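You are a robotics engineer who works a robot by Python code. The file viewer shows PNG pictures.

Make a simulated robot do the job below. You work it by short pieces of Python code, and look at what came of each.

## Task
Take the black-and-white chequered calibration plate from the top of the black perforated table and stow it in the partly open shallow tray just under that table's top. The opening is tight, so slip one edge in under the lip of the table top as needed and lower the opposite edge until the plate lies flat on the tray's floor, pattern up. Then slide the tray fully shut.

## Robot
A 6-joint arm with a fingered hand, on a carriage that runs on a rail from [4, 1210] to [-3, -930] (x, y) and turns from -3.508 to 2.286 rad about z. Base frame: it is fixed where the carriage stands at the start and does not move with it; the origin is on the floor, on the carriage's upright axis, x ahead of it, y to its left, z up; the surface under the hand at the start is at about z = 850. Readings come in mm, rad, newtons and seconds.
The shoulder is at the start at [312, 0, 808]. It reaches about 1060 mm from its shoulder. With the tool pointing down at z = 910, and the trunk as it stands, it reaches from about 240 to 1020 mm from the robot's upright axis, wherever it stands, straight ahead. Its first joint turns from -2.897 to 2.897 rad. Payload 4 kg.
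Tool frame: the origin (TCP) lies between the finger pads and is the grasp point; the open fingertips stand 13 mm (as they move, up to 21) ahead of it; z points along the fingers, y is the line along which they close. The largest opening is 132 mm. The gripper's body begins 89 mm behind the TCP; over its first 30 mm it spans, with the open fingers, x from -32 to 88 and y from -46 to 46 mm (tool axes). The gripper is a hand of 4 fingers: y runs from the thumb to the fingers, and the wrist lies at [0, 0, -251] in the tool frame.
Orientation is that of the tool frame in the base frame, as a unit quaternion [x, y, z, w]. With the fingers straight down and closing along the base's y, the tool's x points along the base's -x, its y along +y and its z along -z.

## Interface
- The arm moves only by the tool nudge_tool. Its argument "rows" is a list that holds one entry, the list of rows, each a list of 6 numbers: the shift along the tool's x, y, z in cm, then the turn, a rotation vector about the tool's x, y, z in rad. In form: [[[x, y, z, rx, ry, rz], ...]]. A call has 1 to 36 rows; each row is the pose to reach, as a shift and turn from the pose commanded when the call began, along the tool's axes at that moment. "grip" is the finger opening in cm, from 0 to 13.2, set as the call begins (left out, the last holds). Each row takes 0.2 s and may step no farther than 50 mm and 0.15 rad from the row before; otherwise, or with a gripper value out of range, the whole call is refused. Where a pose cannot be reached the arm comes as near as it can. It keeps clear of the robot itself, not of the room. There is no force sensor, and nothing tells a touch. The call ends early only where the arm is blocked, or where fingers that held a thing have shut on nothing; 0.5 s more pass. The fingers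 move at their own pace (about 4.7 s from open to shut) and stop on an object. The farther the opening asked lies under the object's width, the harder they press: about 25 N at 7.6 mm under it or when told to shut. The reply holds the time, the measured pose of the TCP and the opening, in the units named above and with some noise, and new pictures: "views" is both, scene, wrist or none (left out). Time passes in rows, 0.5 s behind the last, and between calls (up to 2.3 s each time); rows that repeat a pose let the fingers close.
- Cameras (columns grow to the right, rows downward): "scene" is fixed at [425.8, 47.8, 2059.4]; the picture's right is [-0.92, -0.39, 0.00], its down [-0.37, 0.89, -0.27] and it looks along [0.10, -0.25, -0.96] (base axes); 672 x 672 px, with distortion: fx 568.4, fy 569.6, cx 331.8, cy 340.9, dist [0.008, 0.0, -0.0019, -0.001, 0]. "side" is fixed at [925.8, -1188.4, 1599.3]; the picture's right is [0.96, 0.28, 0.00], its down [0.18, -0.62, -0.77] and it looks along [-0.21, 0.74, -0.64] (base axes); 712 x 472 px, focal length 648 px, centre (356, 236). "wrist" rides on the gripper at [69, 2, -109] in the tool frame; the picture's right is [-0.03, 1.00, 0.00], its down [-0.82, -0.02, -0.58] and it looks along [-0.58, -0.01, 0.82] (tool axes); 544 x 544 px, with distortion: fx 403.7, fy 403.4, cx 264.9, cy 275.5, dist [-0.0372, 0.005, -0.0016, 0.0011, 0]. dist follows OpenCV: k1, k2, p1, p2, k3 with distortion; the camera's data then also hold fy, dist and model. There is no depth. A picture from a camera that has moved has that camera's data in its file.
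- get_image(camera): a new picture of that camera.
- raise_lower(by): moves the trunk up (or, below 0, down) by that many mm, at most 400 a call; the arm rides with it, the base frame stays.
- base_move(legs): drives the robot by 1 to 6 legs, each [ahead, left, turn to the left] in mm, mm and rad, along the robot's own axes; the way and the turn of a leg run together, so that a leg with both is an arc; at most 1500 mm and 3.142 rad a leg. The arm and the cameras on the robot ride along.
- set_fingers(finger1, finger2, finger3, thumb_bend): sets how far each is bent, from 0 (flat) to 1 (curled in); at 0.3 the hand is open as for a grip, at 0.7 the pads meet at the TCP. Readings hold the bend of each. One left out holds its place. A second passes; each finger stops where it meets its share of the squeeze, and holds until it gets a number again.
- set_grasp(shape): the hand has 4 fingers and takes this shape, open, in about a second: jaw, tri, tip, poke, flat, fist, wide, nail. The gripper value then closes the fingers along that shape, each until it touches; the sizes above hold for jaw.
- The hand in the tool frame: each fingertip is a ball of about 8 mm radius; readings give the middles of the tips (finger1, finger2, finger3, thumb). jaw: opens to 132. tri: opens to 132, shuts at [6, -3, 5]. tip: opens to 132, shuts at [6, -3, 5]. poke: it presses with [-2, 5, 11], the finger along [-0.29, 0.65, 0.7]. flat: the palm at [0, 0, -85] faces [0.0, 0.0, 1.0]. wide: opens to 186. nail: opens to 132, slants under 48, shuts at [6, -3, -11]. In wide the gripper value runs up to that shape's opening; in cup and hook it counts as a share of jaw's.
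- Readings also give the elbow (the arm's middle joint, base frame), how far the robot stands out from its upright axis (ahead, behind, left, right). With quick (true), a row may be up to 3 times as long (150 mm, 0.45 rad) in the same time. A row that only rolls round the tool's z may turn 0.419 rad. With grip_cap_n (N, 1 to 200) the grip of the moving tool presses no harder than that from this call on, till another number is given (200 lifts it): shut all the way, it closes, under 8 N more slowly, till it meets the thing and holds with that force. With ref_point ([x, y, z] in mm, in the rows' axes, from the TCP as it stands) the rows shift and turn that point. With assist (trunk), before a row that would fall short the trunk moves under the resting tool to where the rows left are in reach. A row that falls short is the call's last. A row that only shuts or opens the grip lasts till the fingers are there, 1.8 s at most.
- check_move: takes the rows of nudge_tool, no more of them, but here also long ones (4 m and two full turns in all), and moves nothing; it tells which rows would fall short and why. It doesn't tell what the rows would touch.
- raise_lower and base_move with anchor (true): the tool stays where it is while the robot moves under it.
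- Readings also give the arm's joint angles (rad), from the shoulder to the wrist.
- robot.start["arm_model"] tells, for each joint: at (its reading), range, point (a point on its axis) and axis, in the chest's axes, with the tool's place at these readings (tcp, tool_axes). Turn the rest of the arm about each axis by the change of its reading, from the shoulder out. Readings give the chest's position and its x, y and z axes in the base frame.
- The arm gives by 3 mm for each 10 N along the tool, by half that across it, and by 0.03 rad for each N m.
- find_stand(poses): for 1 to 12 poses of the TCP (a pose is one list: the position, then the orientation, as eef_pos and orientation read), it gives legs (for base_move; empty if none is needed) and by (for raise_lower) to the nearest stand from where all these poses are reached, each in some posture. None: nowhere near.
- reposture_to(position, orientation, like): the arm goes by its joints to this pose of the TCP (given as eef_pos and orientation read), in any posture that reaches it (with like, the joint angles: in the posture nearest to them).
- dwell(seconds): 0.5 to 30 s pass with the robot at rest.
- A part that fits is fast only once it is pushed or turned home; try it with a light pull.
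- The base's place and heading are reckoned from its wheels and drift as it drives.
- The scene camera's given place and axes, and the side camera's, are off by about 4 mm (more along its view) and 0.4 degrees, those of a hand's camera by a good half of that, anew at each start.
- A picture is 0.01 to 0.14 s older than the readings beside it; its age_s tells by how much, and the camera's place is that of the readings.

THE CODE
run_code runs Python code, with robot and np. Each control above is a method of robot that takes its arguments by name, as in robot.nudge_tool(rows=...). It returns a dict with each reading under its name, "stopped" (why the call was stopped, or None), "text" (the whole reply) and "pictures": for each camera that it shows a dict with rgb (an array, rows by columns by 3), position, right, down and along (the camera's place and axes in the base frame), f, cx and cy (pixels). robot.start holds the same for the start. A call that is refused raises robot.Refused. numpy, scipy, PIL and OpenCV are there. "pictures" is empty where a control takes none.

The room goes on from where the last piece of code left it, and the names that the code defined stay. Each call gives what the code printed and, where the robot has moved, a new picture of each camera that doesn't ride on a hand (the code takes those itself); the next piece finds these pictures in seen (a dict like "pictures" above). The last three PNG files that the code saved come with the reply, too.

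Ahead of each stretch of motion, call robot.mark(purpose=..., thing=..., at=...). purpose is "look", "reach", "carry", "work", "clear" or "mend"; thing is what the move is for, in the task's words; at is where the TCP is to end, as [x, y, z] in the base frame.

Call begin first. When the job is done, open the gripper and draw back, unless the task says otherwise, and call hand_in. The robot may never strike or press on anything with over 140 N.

Request:
begin()

```text
The code runs in /workdir/runs/start0.
t: 0.0
eef_pos: [748.7, 22.4, 1027.3]
orientation: [0.0, 1.0, 0.0, 0.001]
gripper_width: 132.1
shape: jaw
bend: [0.3, 0.3, 0.3, 0.3]
fingertips: [[18.0, 74.0, 5.1], [-17.1, 74.7, 5.1], [-18.1, -74.1, 4.9], [18.9, -73.9, 5.0]]
joint angles: [-0.052, 0.052, 0.0, 1.494, 0.0, 1.595, -1.518]
elbow: [373.2, 3.0, 1229.5]
trunk travel left (down, up): [-123.0, 505.0]
robot x, y, heading: [-1.0, -0.8, 0.0]
stands out: [789.0, 300.0, 1440.0, 1160.0]
chest position: [311.7, -0.6, 806.7]
chest axes: [[1.0, 0.0, 0.0], [0.0, 1.0, 0.0], [0.0, 0.0, 1.0]]
at 0 s; pictures: scene, side
```

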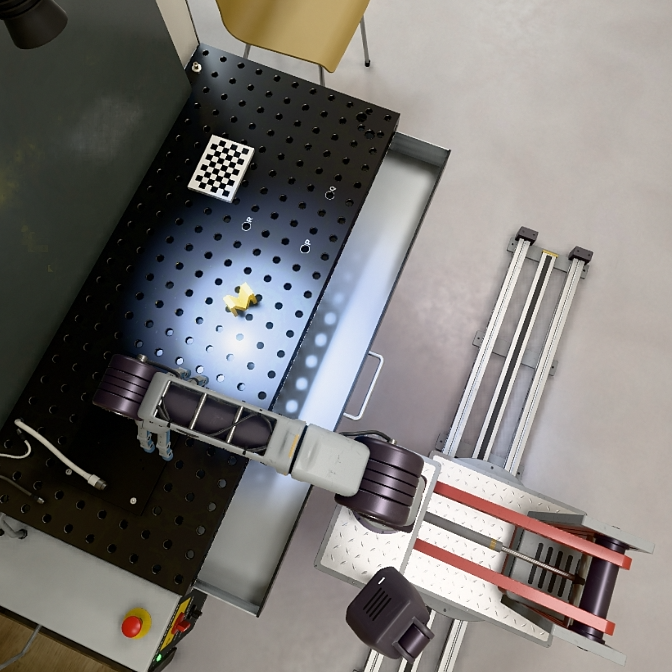

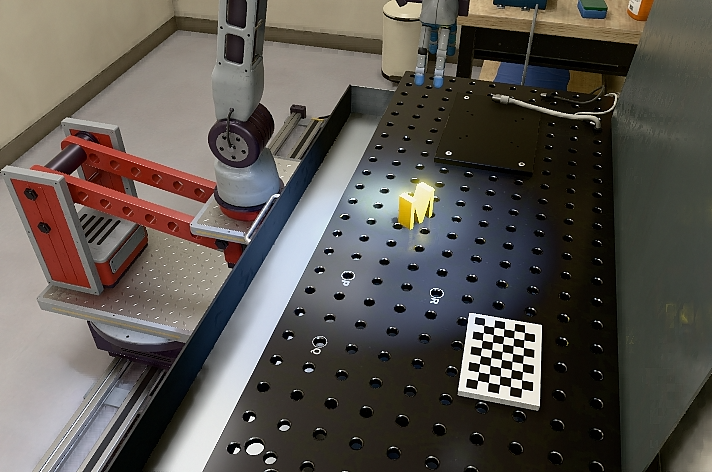

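```python
import cv2, json
from PIL import Image
s=robot.start
for k,v in s.items():
    if k not in('pictures','text'): print(k,v)
for k,p in s['pictures'].items():
    print(k,{a:b for a,b in p.items() if a!='rgb'})
def crop(rgb,x0,y0,x1,y1,z,name,gamma=1):
    c=rgb[y0:y1,x0:x1]
    c=(255*(c/255.)**gamma).astype(np.uint8)
    c=cv2.resize(c,None,fx=z,fy=z,interpolation=cv2.INTER_CUBIC)
    Image.fromarray(c).save(name)
sc=s['pictures']['scene'];sd=s['pictures']['side']
crop(sc['rgb'],170,115,290,235,8,'a.png')
crop(sd['rgb'],440,295,570,425,8,'b.png')
w=robot.get_image(camera='wrist')
print(w.keys())
wp=w['pictures']['wrist'];print({a:b for a,b in wp.items() if a!='rgb'})
Image.fromarray(wp['rgb']).save('c.png')
```

```text
stopped None
t 0.0
eef_pos [748.7, 22.4, 1027.3]
orientation [0.0, 1.0, 0.0, 0.001]
gripper_width 132.1
shape jaw
bend [0.3, 0.3, 0.3, 0.3]
fingertips [[18.0, 74.0, 5.1], [-17.1, 74.7, 5.1], [-18.1, -74.1, 4.9], [18.9, -73.9, 5.0]]
joint angles [-0.052, 0.052, 0.0, 1.494, 0.0, 1.595, -1.518]
elbow [373.2, 3.0, 1229.5]
trunk travel left (down, up) [-123.0, 505.0]
robot x, y, heading [-1.0, -0.8, 0.0]
stands out [789.0, 300.0, 1440.0, 1160.0]
chest position [311.7, -0.6, 806.7]
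chest axes [[1.0, 0.0, 0.0], [0.0, 1.0, 0.0], [0.0, 0.0, 1.0]]
arm_model {'at': [-0.05149, 0.05219, 0.0, 1.49418, -0.00017, 1.59506, -1.51931], 'range': [[-2.86234, 2.86234], [-1.46608, 2.05949], [0.0, 0.0], [0.03491, 2.56563], [-2.86234, 2.86234], [-2.00713, 2.00713], [-3.00197, 3.00197]], 'point': [[0.0, 0.0, -162.5], [0.0, 0.0, 0.0], [6.6, 0.3, 127.0], [62.1, 3.2, 421.3], [181.2, 9.3, 464.3], [436.5, 22.5, 470.5], [436.5, 22.5, 400.5]], 'axis': [[0.0, 0.0, -1.0], [-0.0515, 0.9987, 0.0], [0.0, 0.0, 0.0], [-0.0515, 0.9987, 0.0], [0.9984, 0.0515, 0.0243], [-0.0515, 0.9987, -0.0001], [0.0, -0.0001, -1.0]], 'slides': [False, False, False, False, False, False, False], 'tcp': [436.5, 22.5, 219.2], 'tool_axes': [[-1.0, 0.0, 0.0], [0.0, 1.0, -0.0001], [0.0, -0.0001, -1.0]]}
scene {'position': array([ 425.8,   47.8, 2059.4]), 'right': array([-0.9226, -0.3857,  0.    ]), 'down': array([-0.3718,  0.8893, -0.2662]), 'along': array([ 0.1027, -0.2456, -0.9639]), 'f': 568.4, 'cx': 331.8, 'cy': 340.9, 'fy': 569.6, 'dist': array([ 0.008 ,  0.    , -0.0019, -0.001 ,  0.    ]), 'model': 'radial', 'age_s': 0.075}
wrist {'position': array([ 679.6,   23.4, 1137. ]), 'right': array([ 2.530e-02,  9.997e-01, -3.000e-04]), 'down': array([ 0.8166, -0.0205,  0.5768]), 'along': array([ 0.5766, -0.0148, -0.8169]), 'f': 403.7, 'cx': 264.9, 'cy': 275.5, 'fy': 403.4, 'dist': array([-0.0372,  0.005 , -0.0016,  0.0011,  0.    ]), 'model': 'radial', 'age_s': 0.05}
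side {'position': array([  925.8, -1188.4,  1599.3]), 'right': array([0.9605, 0.2783, 0.    ]), 'down': array([ 0.179 , -0.6178, -0.7657]), 'along': array([-0.2131,  0.7354, -0.6432]), 'f': 648.4, 'cx': 356.0, 'cy': 236.0, 'age_s': 0.055}
dict_keys(['stopped', 'text', 'taken', 'pictures'])
{'position': array([ 679.6,   23.4, 1137. ]), 'right': array([ 2.530e-02,  9.997e-01, -3.000e-04]), 'down': array([ 0.8166, -0.0205,  0.5768]), 'along': array([ 0.5766, -0.0148, -0.8169]), 'f': 403.7, 'cx': 264.9, 'cy': 275.5, 'fy': 403.4, 'dist': array([-0.0372,  0.005 , -0.0016,  0.0011,  0.    ]), 'model': 'radial', 'age_s': 0.05}
at 0 s; pictures: a.png, b.png, c.png
```

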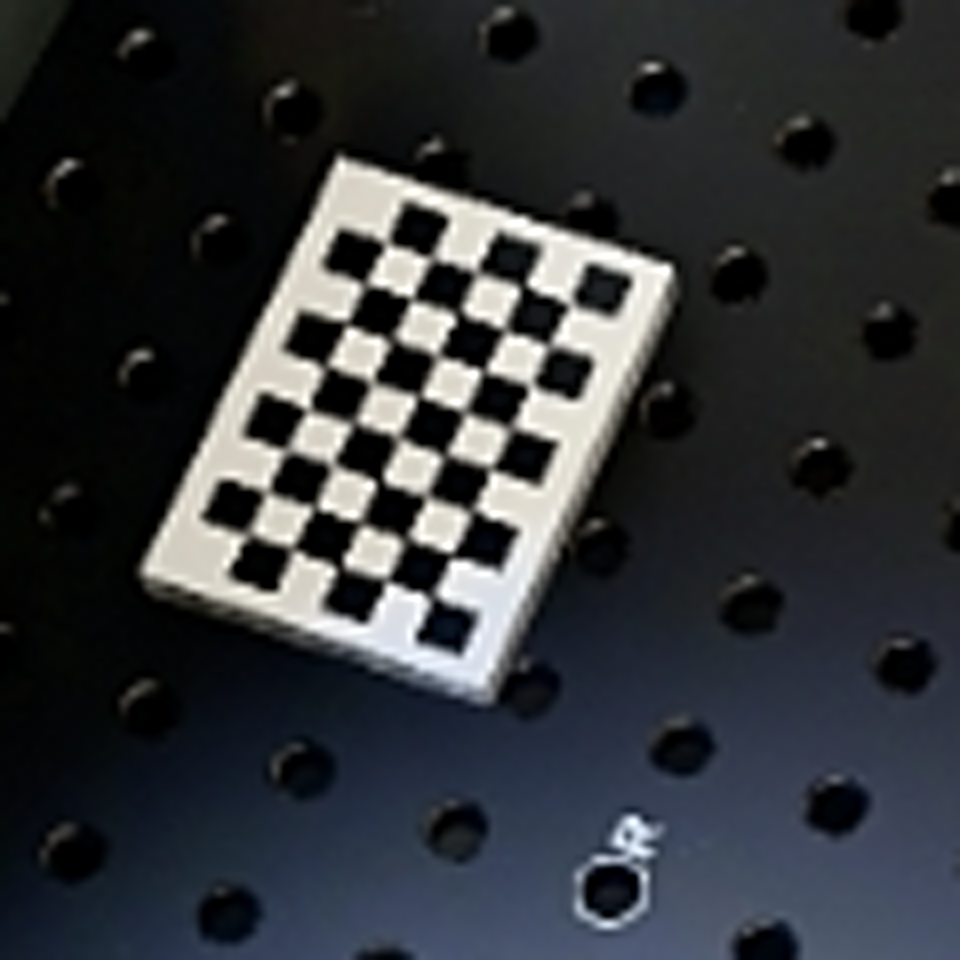

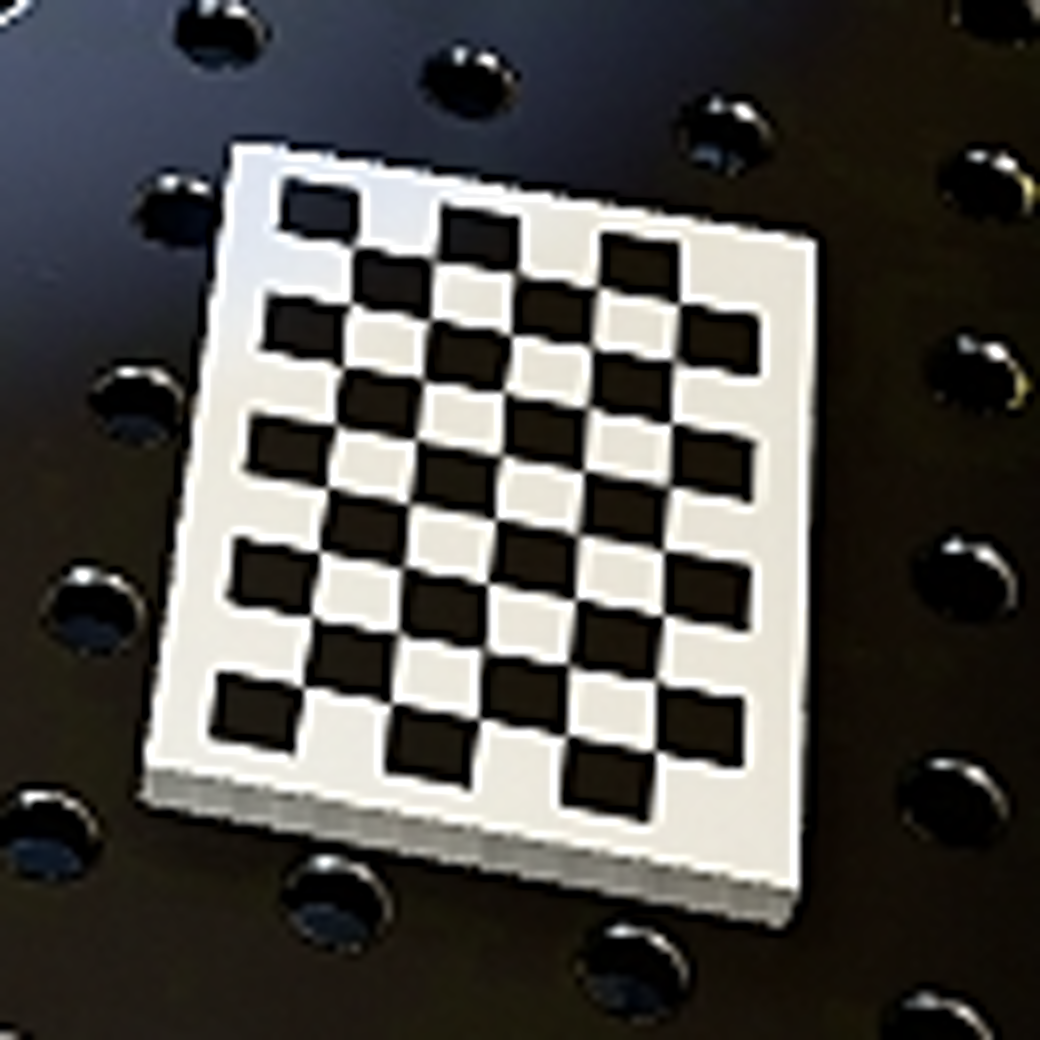

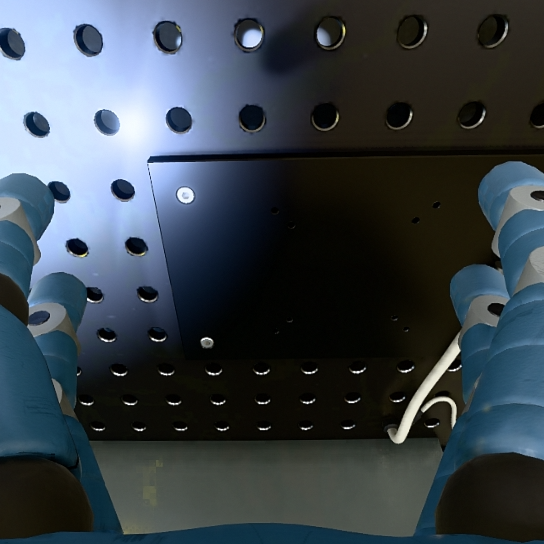

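```python
from scipy.spatial.transform import Rotation as Rot
def Kd(p):
    K=np.array([[p['f'],0,p['cx']],[0,p.get('fy',p['f']),p['cy']],[0,0,1.]])
    return K,np.array(p.get('dist',np.zeros(5)),float)
def Rc(p):
    R=np.stack([p['right'],p['down'],p['along']],1); u,_,vt=np.linalg.svd(R); return u@vt
def ray(p,uv):
    K,d=Kd(p)
    n=cv2.undistortPoints(np.array([[uv]],float),K,d)[0,0]
    v=Rc(p)@np.array([n[0],n[1],1]);return np.array(p['position'],float),v/np.linalg.norm(v)
def onz(p,uv,z,ax=2):
    o,v=ray(p,uv);return o+v*(z-o[ax])/v[ax]
def proj(p,X):
    K,d=Kd(p);X=np.atleast_2d(np.array(X,float))
    Xc=(X-p['position'])@Rc(p)
    return cv2.projectPoints(Xc,np.zeros(3),np.zeros(3),K,d)[0][:,0]
def tri(*obs):
    A=np.zeros((3,3));b=np.zeros(3);rs=[ray(*o) for o in obs]
    for o,v in rs:
        M=np.eye(3)-np.outer(v,v);A+=M;b+=M@o
    X=np.linalg.solve(A,b)
    return X,[round(float(np.linalg.norm(np.cross(X-o,v))),1) for o,v in rs]
def un(x0,y0,z,u,v): return (x0+(u+.5)/z-.5,y0+(v+.5)/z-.5)
np.set_printoptions(precision=1,suppress=True)
# average several frames
def avg(cam,n=8):
    ps=[robot.get_image(camera=cam)['pictures'][cam] for i in range(n)]
    p=dict(ps[-1]);p['rgb']=np.mean([q['rgb'].astype(float) for q in ps],0).round().astype(np.uint8)
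    for k in('position','right','down','along'): p[k]=np.mean([q[k] for q in ps],0)
    return p
sc=avg('scene');sd=avg('side');w0=avg('wrist')
A=[(338,156),(674,264),(490,690),(141,572)]
B=[(800,890),(146,765),(234,144),(817,240)]
for a,b in zip(A,B):
    print(tri((sc,un(170,115,8,*a)),(sd,un(440,295,8,*b))))
crop(sc['rgb'],360,90,480,210,8,'a.png',.7)
crop(sc['rgb'],170,520,310,660,7,'b.png',.7)
crop(sd['rgb'],300,60,440,200,7,'c.png',.7)
```

```text
(array([1018.2, -621. ,  865.9]), [0.6, 0.6])
(array([ 909.1, -626.5,  866.3]), [0.9, 0.9])
(array([ 900.8, -477.4,  865.5]), [0.2, 0.2])
(array([1010.7, -472.1,  866.4]), [0.2, 0.2])
at 0 s; pictures: a.png, b.png, c.png
```

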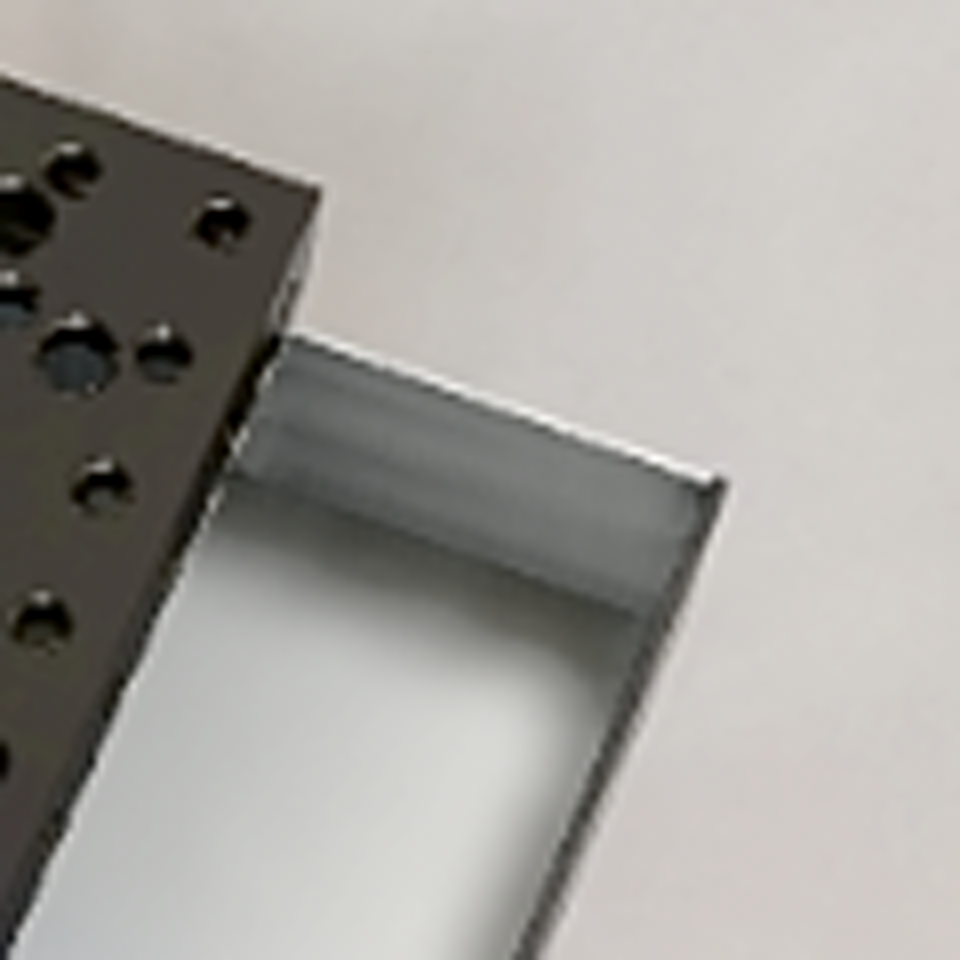

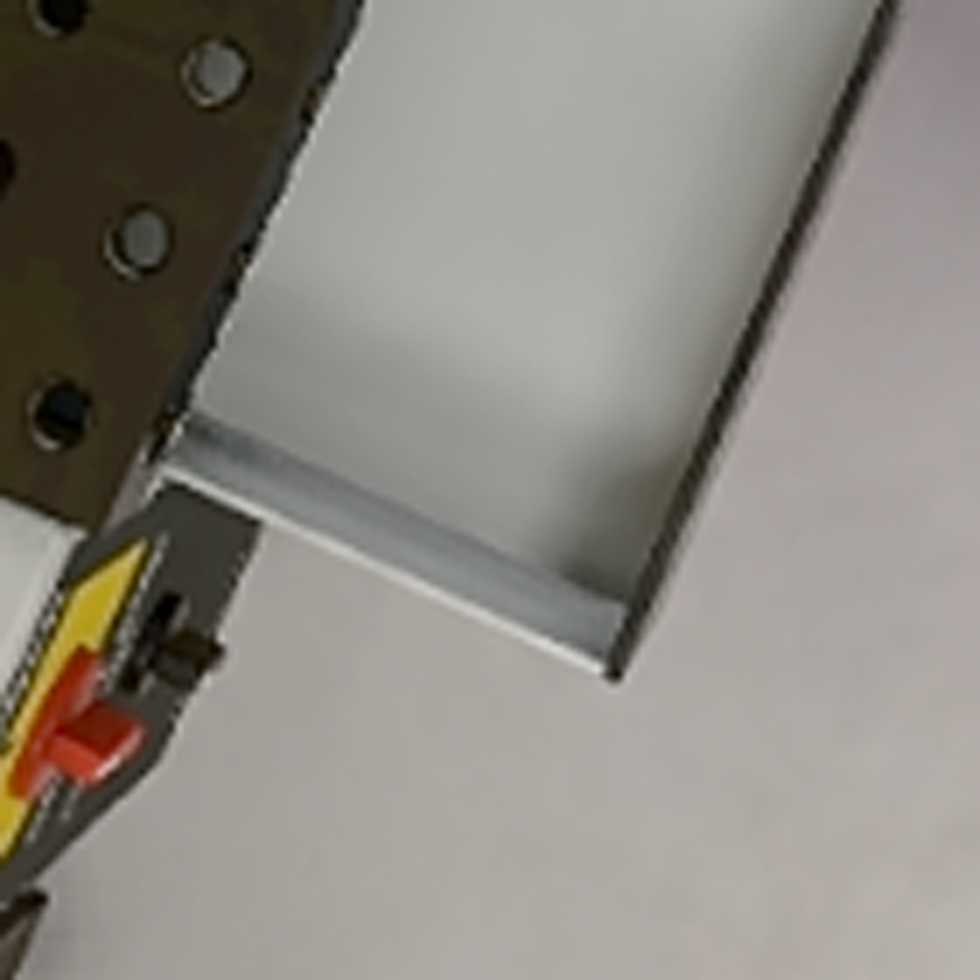

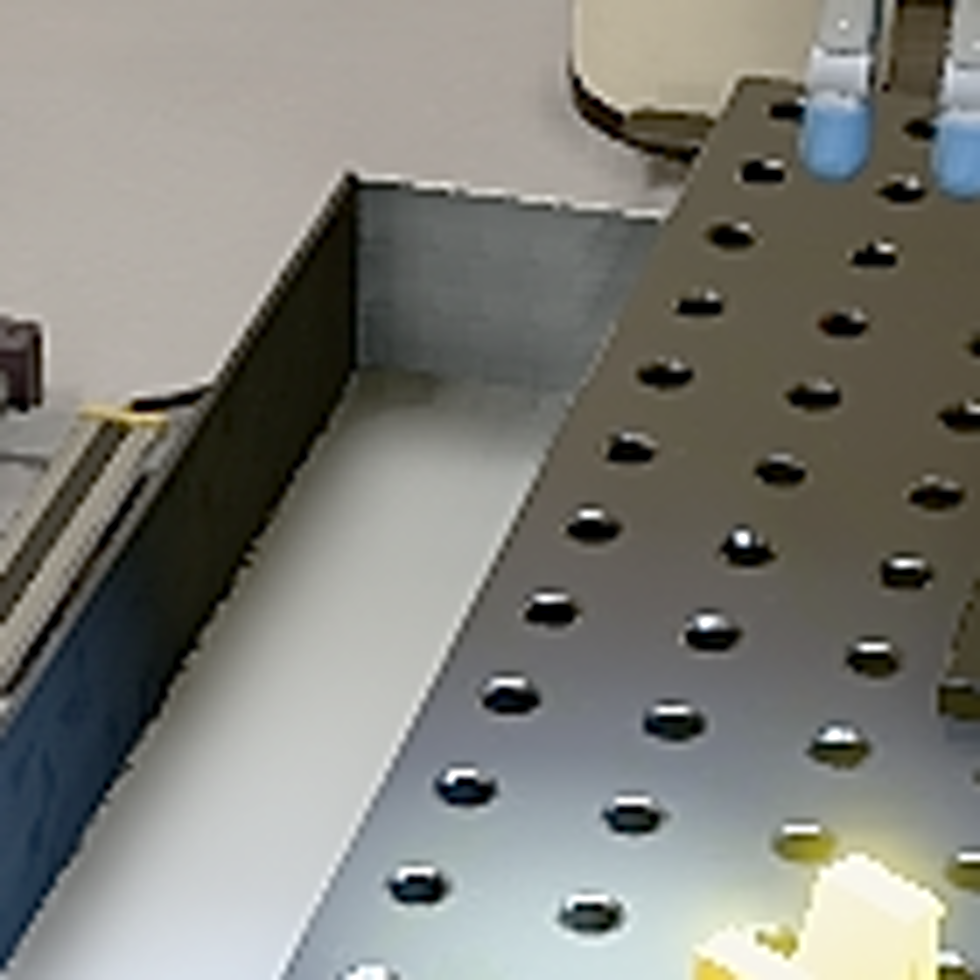

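```python
a=lambda u,v:un(360,90,8,u,v); b=lambda u,v:un(170,520,7,u,v); c=lambda u,v:un(300,60,7,u,v)
print('front top +y',tri((sc,b(613,678)),(sd,c(352,178))))
print('floor corner +y',tri((sc,b(628,606)),(sd,c(360,366))))
print('table corner +y',tri((sc,b(95,533)),(sd,c(742,78))))
for z in (850,852,854): print(z,onz(sc,a(320,188),z),onz(sc,b(95,533),z),onz(sd,c(742,78),z),onz(sd,c(283,975),z),onz(sd,(204,470),z))
crop(sc['rgb'],320,330,420,440,9,'a.png',.8)
crop(sd['rgb'],210,170,320,270,9,'b.png',.8)
crop(sd['rgb'],80,280,300,472,5,'c.png',.6)
```

```text
front top +y (array([474.3, 318.2, 800.9]), [1.9, 1.9])
floor corner +y (array([480. , 313.9, 724.3]), [3.6, 3.6])
table corner +y (array([620.5, 328. , 856.9]), [2.1, 2.1])
850 [ 624.6 -863.   850. ] [623.6 330.3 850. ] [615.9 340.5 850. ] [ 616.9 -233.3  850. ] [ 621.3 -824.   850. ]
852 [ 624.3 -861.5  852. ] [623.3 329.8 852. ] [616.7 336.5 852. ] [ 617.8 -235.9  852. ] [ 622.1 -824.9  852. ]
854 [ 624. -860.  854.] [623.  329.4 854. ] [617.6 332.4 854. ] [ 618.6 -238.4  854. ] [ 622.9 -825.9  854. ]
at 0 s; pictures: a.png, b.png, c.png
```

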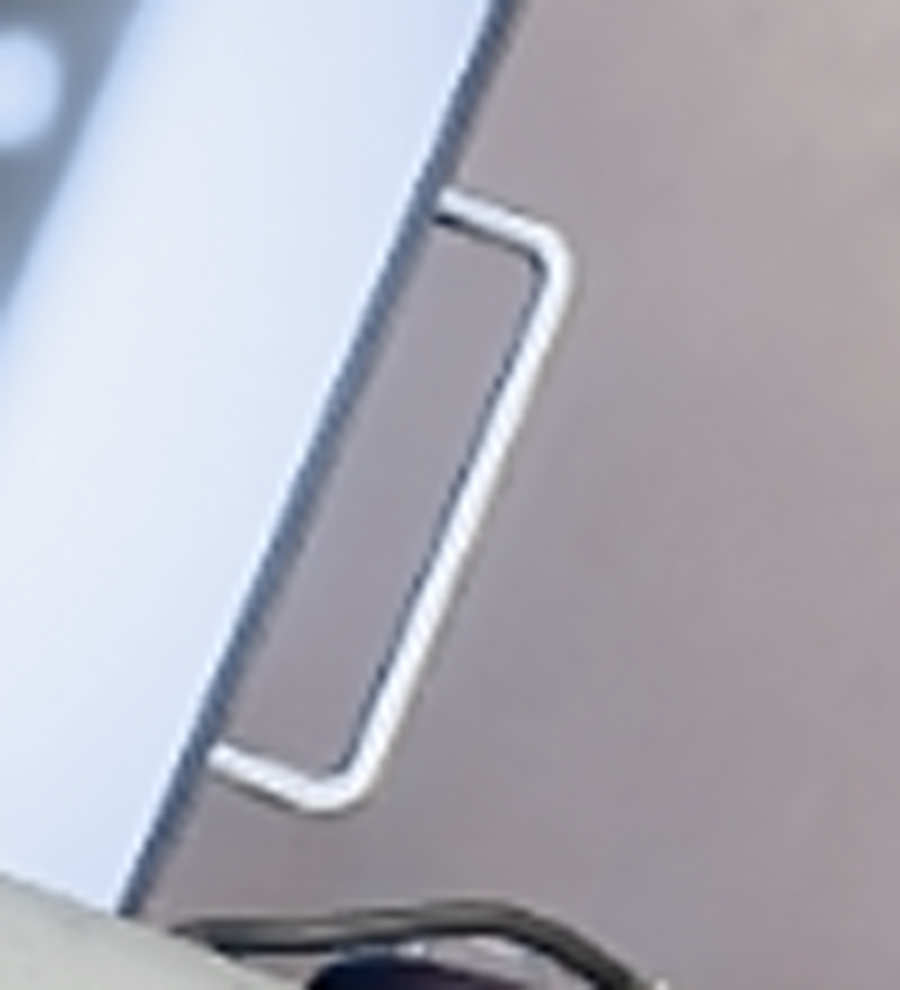

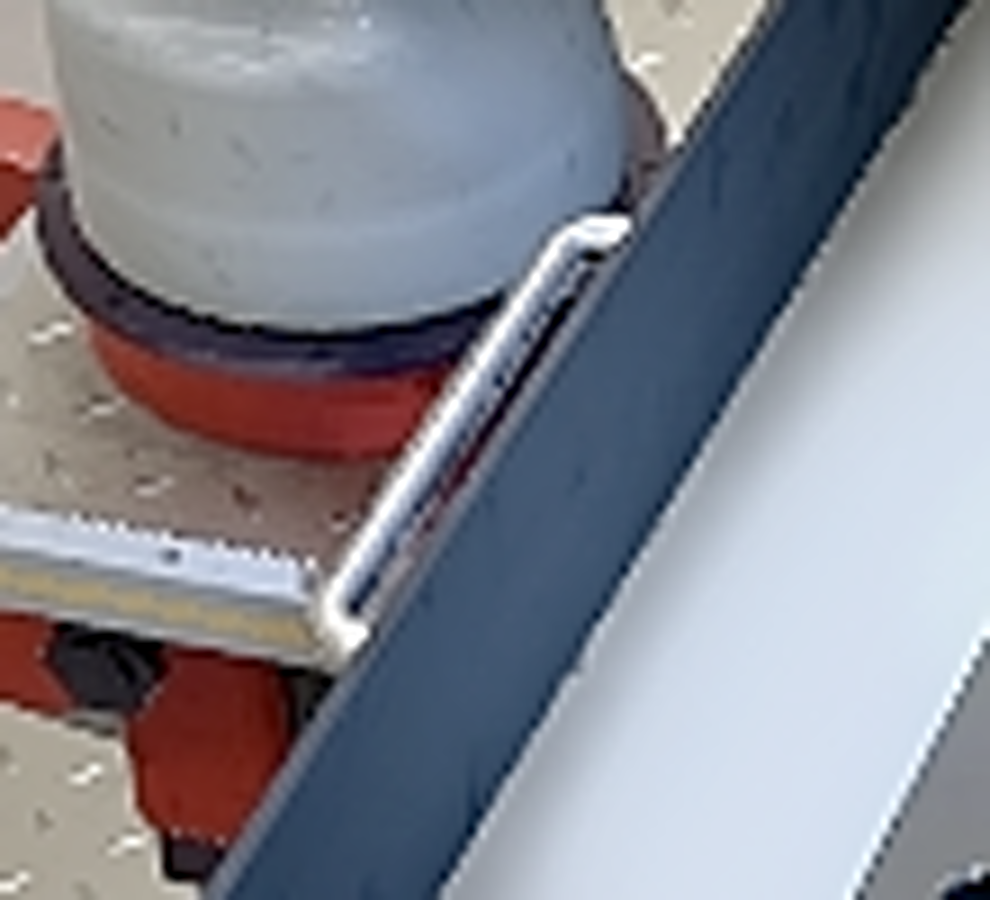

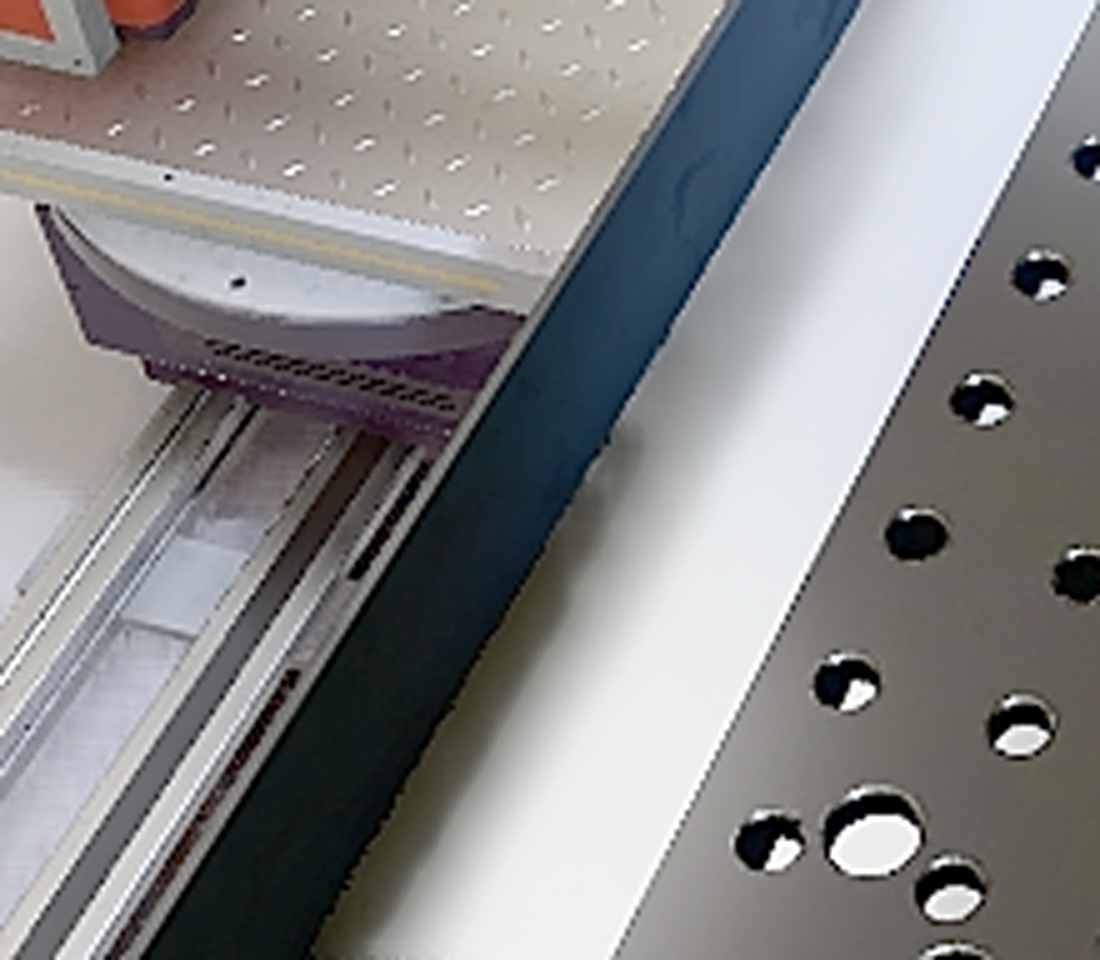

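```python
def rect(p,z,x0=430,x1=1150,y0=-900,y1=380,res=1.,g=.5):
    xs=np.arange(x0,x1,res);ys=np.arange(y0,y1,res)
    Y,X=np.meshgrid(ys,xs)
    P=np.stack([X.ravel(),Y.ravel(),np.full(X.size,z)],1)
    Xc=(P-p['position'])@Rc(p)
    K,d=Kd(p)
    x=Xc[:,0]/Xc[:,2];y=Xc[:,1]/Xc[:,2];r2=x*x+y*y
    k=1+d[0]*r2+d[1]*r2*r2
    xd=x*k+2*d[2]*x*y+d[3]*(r2+2*x*x);yd=y*k+d[2]*(r2+2*y*y)+2*d[3]*x*y
    u=(K[0,0]*xd+K[0,2]);v=(K[1,1]*yd+K[1,2]);u[(Xc[:,2]<=0)|(r2>2)]=-10
    im=cv2.remap(p['rgb'],u.reshape(X.shape).astype(np.float32),v.reshape(X.shape).astype(np.float32),cv2.INTER_CUBIC)
    return (255*(im/255.)**g).astype(np.uint8)
Image.fromarray(rect(sc,852)).save('a.png');Image.fromarray(rect(sd,852)).save('b.png');Image.fromarray(rect(w0,852)).save('c.png')
a=lambda u,v:un(320,330,9,u,v); b=lambda u,v:un(210,170,9,u,v)
print(tri((sc,a(550,248)),(sd,b(332,622))),tri((sc,a(338,793)),(sd,b(572,238))))
```

```text
(array([ 440.2, -293.3,  756.7]), [3.0, 3.0]) (array([ 437.2, -140.3,  753.9]), [3.8, 3.8])
at 0 s; pictures: a.png, b.png, c.png
```

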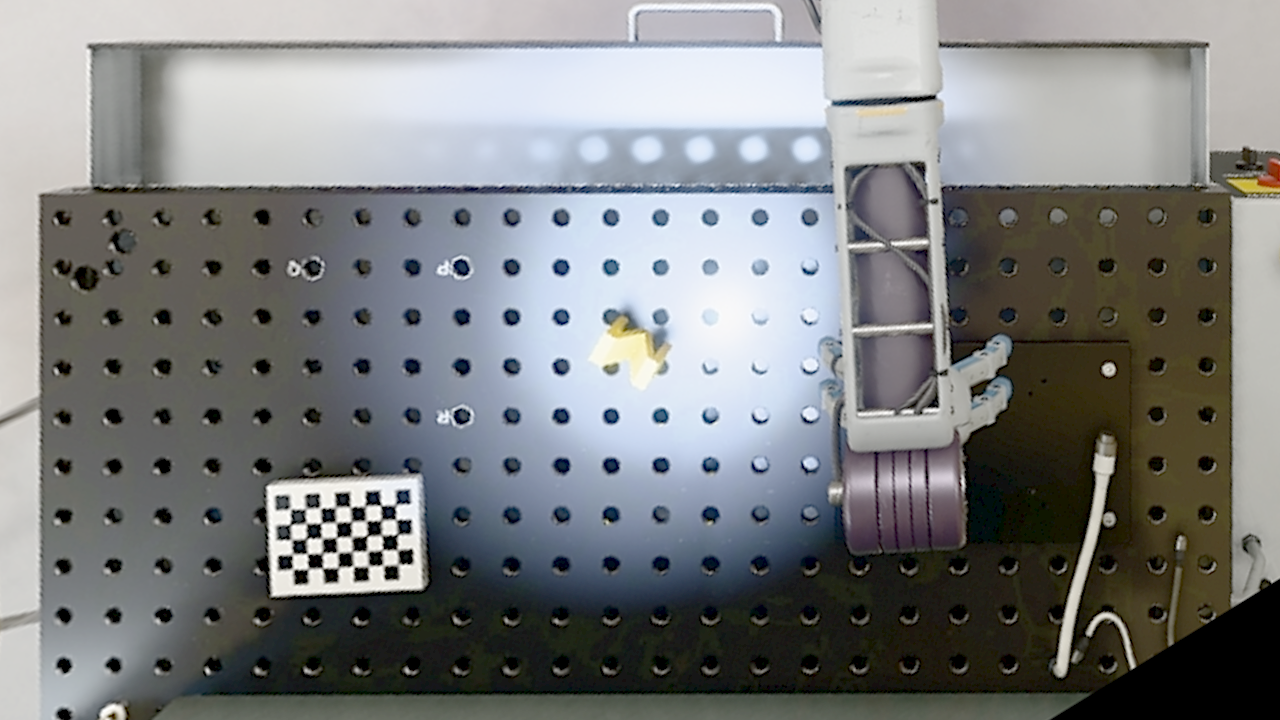

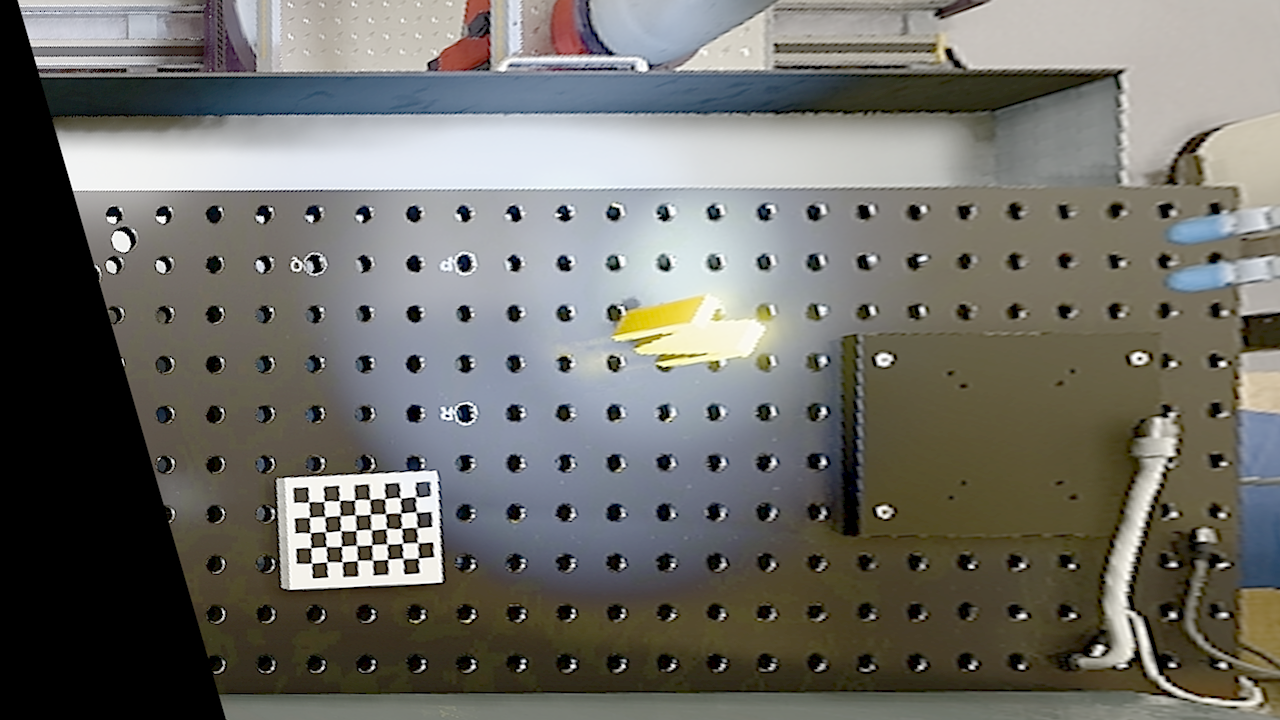

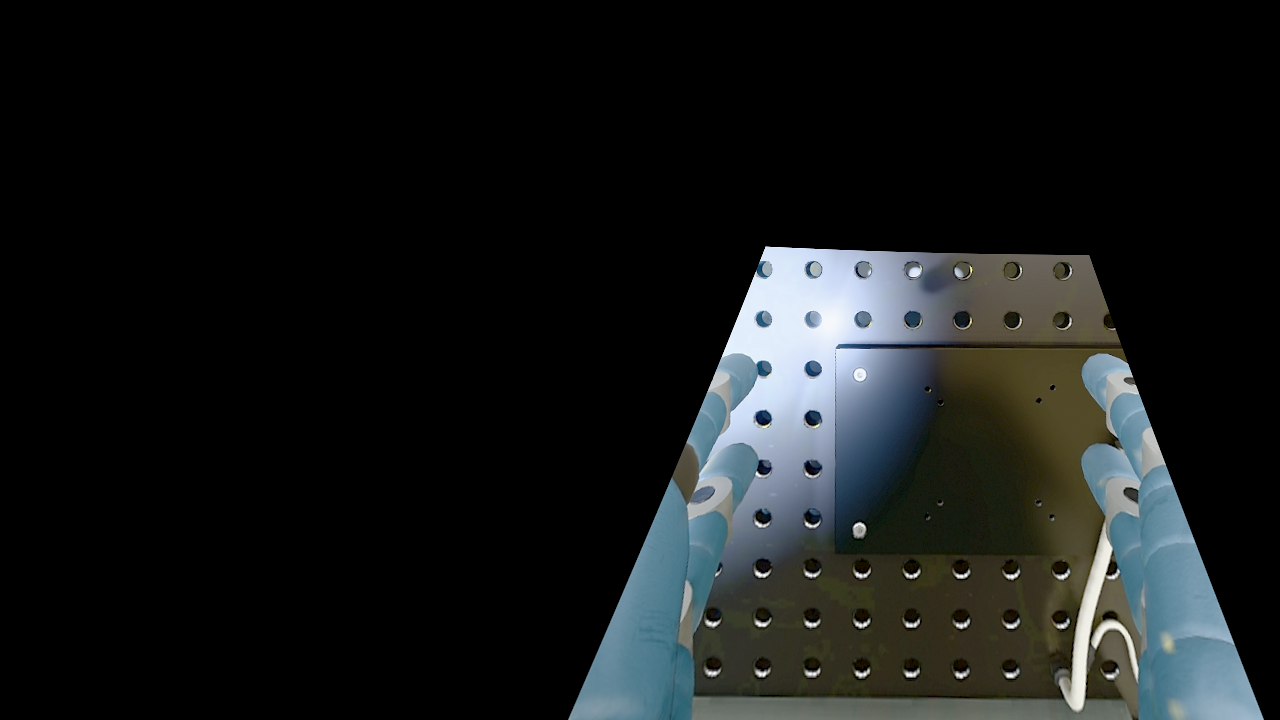

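```python
from scipy.optimize import least_squares
from scipy.ndimage import map_coordinates, gaussian_filter
def findhole(p,x,y,z=852,S=8):
    im=rect(p,z,x-22,x+22,y-22,y+22,.5,.5).astype(float).mean(2)
    if (im==0).mean()>.25: return None
    th=np.linspace(0,2*np.pi,48,endpoint=False)
    yy,xx=np.mgrid[:88,:88]
    bg=np.median(im)
    d=np.minimum(np.abs(im-bg)/20,1)
    k=np.zeros((57,57),np.float32);r=np.hypot(*np.mgrid[-28:29,-28:29])*.5
    ins=(r<9.5)&(r>4);out=(r>10.5)&(r<14)
    k[ins]=1/ins.sum();k[out]=-1/out.sum()
    m=cv2.matchTemplate(d.astype(np.float32),k,cv2.TM_CCORR)
    m=gaussian_filter(m,1)
    i,j=np.unravel_index(m.argmax(),m.shape)
    if m.max()<.5 or min(i,j)==0 or max(i,j)==m.shape[0]-1: return None
    return np.array([x-22+(i+28)*.5,y-22+(j+28)*.5,z])
def holes(p,fx,fy):
    o=[]
    for i in range(10):
        for j in range(24):
            X=np.array([fx(i,j),fy(i,j),852]);
            if (X-p['position'])@p['along']<50: continue
            uv=proj(p,X)[0];h,w_=p['rgb'].shape[:2]
            if not(10<uv[0]<w_-10 and 10<uv[1]<h-10):continue
            H=findhole(p,X[0],X[1])
            if H is not None:o.append((i,j,*proj(p,H)[0]))
    return np.array(o)
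Hs=holes(sc,lambda i,j:647+49.8*i,lambda i,j:-837+49.75*j)
Hd=holes(sd,lambda i,j:643+50*i,lambda i,j:-835+50.1*j)
Hw=holes(w0,lambda i,j:650+49.8*i,lambda i,j:-834+49.75*j)
print(len(Hs),len(Hd),len(Hw))
def adj(p,d):
    q=dict(p);R=Rot.from_rotvec(d[3:6]).as_matrix()@Rc(p)
    q['position']=np.array(p['position'])+d[:3];q['right'],q['down'],q['along']=R.T;return q
def grid(g,H):
    c,s_=np.cos(g[3]),np.sin(g[3]);i=H[:,0]*g[4];j=(H[:,1]-12)*g[4]
    return np.stack([g[0]+c*i-s_*j,g[1]+s_*i+c*j,np.full(len(H),g[2])],1)
def res(v):
    r=[[(v[4]-50)/.05]]
    for k,(p,H,sp,sr,px) in enumerate([(sc,Hs,4,.006,.4),(sd,Hd,4,.006,.5),(w0,Hw,2,.004,.7)]):
        d=v[5+6*k:11+6*k]
        r+=[((proj(adj(p,d),grid(v,H))-H[:,2:])/px).ravel(),d[:3]/sp,d[3:]/sr]
    return np.concatenate(r)
v0=np.r_[648,-238,851,0,50,np.zeros(18)]
f=least_squares(res,v0,loss='soft_l1',x_scale='jac')
np.set_printoptions(precision=4,suppress=True)
print(f.x[:5],f.x[5:].reshape(3,6),np.median(np.abs(f.fun)))
np.set_printoptions(precision=1,suppress=True)
G=f.x[:5];dsc=f.x[5:11];dsd=f.x[11:17]
SC=adj(sc,dsc);SD=adj(sd,dsd)
for a_,b_ in zip(A,B):
    print(tri((SC,un(170,115,8,*a_)),(SD,un(440,295,8,*b_))))
a=lambda u,v:un(360,90,8,u,v); b=lambda u,v:un(170,520,7,u,v); c=lambda u,v:un(300,60,7,u,v)
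print('front top +y',tri((SC,b(613,678)),(SD,c(352,178))))
print('floor corner +y',tri((SC,b(628,606)),(SD,c(360,366))))
print('table corner +y',tri((SC,b(95,533)),(SD,c(742,78))))
a2=lambda u,v:un(320,330,9,u,v); b2=lambda u,v:un(210,170,9,u,v)
print(tri((SC,a2(550,248)),(SD,b2(332,622))),tri((SC,a2(338,793)),(SD,b2(572,238))))
```

```text
157 131 31
[ 648.4729 -238.0277  851.0903   -0.0016   49.9847] [[ 7.0569  3.3798  7.0887  0.0007  0.0051 -0.0026]
 [ 1.5996 -2.813  -2.4126  0.      0.0011 -0.005 ]
 [-1.583  -0.0703 -0.3601 -0.0023 -0.0008  0.0027]] 0.36049240419106354
(array([1021.8, -622.8,  861.3]), [0.3, 0.3])
(array([ 912.1, -628.1,  862.1]), [0.3, 0.3])
(array([ 904.5, -478.2,  860.9]), [0.8, 0.8])
(array([1014.9, -473.2,  861.5]), [0.2, 0.2])
front top +y (array([478. , 326.1, 794. ]), [0.1, 0.1])
floor corner +y (array([483.5, 321.8, 716.9]), [1.5, 1.5])
table corner +y (array([625.7, 335.3, 850.1]), [0.6, 0.6])
(array([ 441.7, -291.2,  751.8]), [0.9, 0.9]) (array([ 439.1, -136.9,  748.4]), [1.7, 1.7])
at 0 s; pictures: none, as the robot has not moved
```

```python
crop(sc['rgb'],290,400,500,672,4,'a.png',.7)
crop(sd['rgb'],160,0,340,280,4,'b.png',.7)
crop(sd['rgb'],390,0,490,100,9,'c.png',.7)
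def Rtool(yaw=0,tilt=0):
    return Rot.from_euler('z',yaw)*Rot.from_euler('y',tilt)*Rot.from_quat([0,1,0,0])
print(robot.find_stand(poses=[[963,-551,858,*Rtool(.048).as_quat()],[963,-551,960,*Rtool(.048).as_quat()],[555,-330,722,*Rtool().as_quat()],[420,-214,750,*Rtool().as_quat()],[580,-214,750,*Rtool().as_quat()]]))
for z in (794,): print(onz(SC,a(722,483),z),onz(SC,a(290,335),z))
print(onz(SC,a(645,615),717),onz(SC,a(235,472),717))
c3=lambda u,v:un(80,280,5,u,v)
print('wall top side',onz(SD,c3(138,958),794),onz(SD,c3(733,0),794))
print('wall foot side',onz(SD,c3(305,958),481,0),onz(SD,c3(860,0),481,0),onz(SD,c(360,366),481,0))
```

```text
{'stopped': None, 'text': 'legs: [[-1.6, -528.0, 0.0]]\nby: 300.0', 'legs': [[-1.6, -528.0, 0.0]], 'by': 300.0, 'pictures': {}}
[ 475.9 -853.2  794. ] [ 622.4 -850.6  794. ]
[ 485.6 -850.6  717. ] [ 632.1 -848.4  717. ]
wall top side [ 477.5 -836.1  794. ] [ 475.3 -450.9  794. ]
wall foot side [ 481.  -787.9  715.5] [ 481.  -368.7  719.5] [481.  325.  714.5]
at 0 s; pictures: scene, side, a.png, b.png, c.png
```

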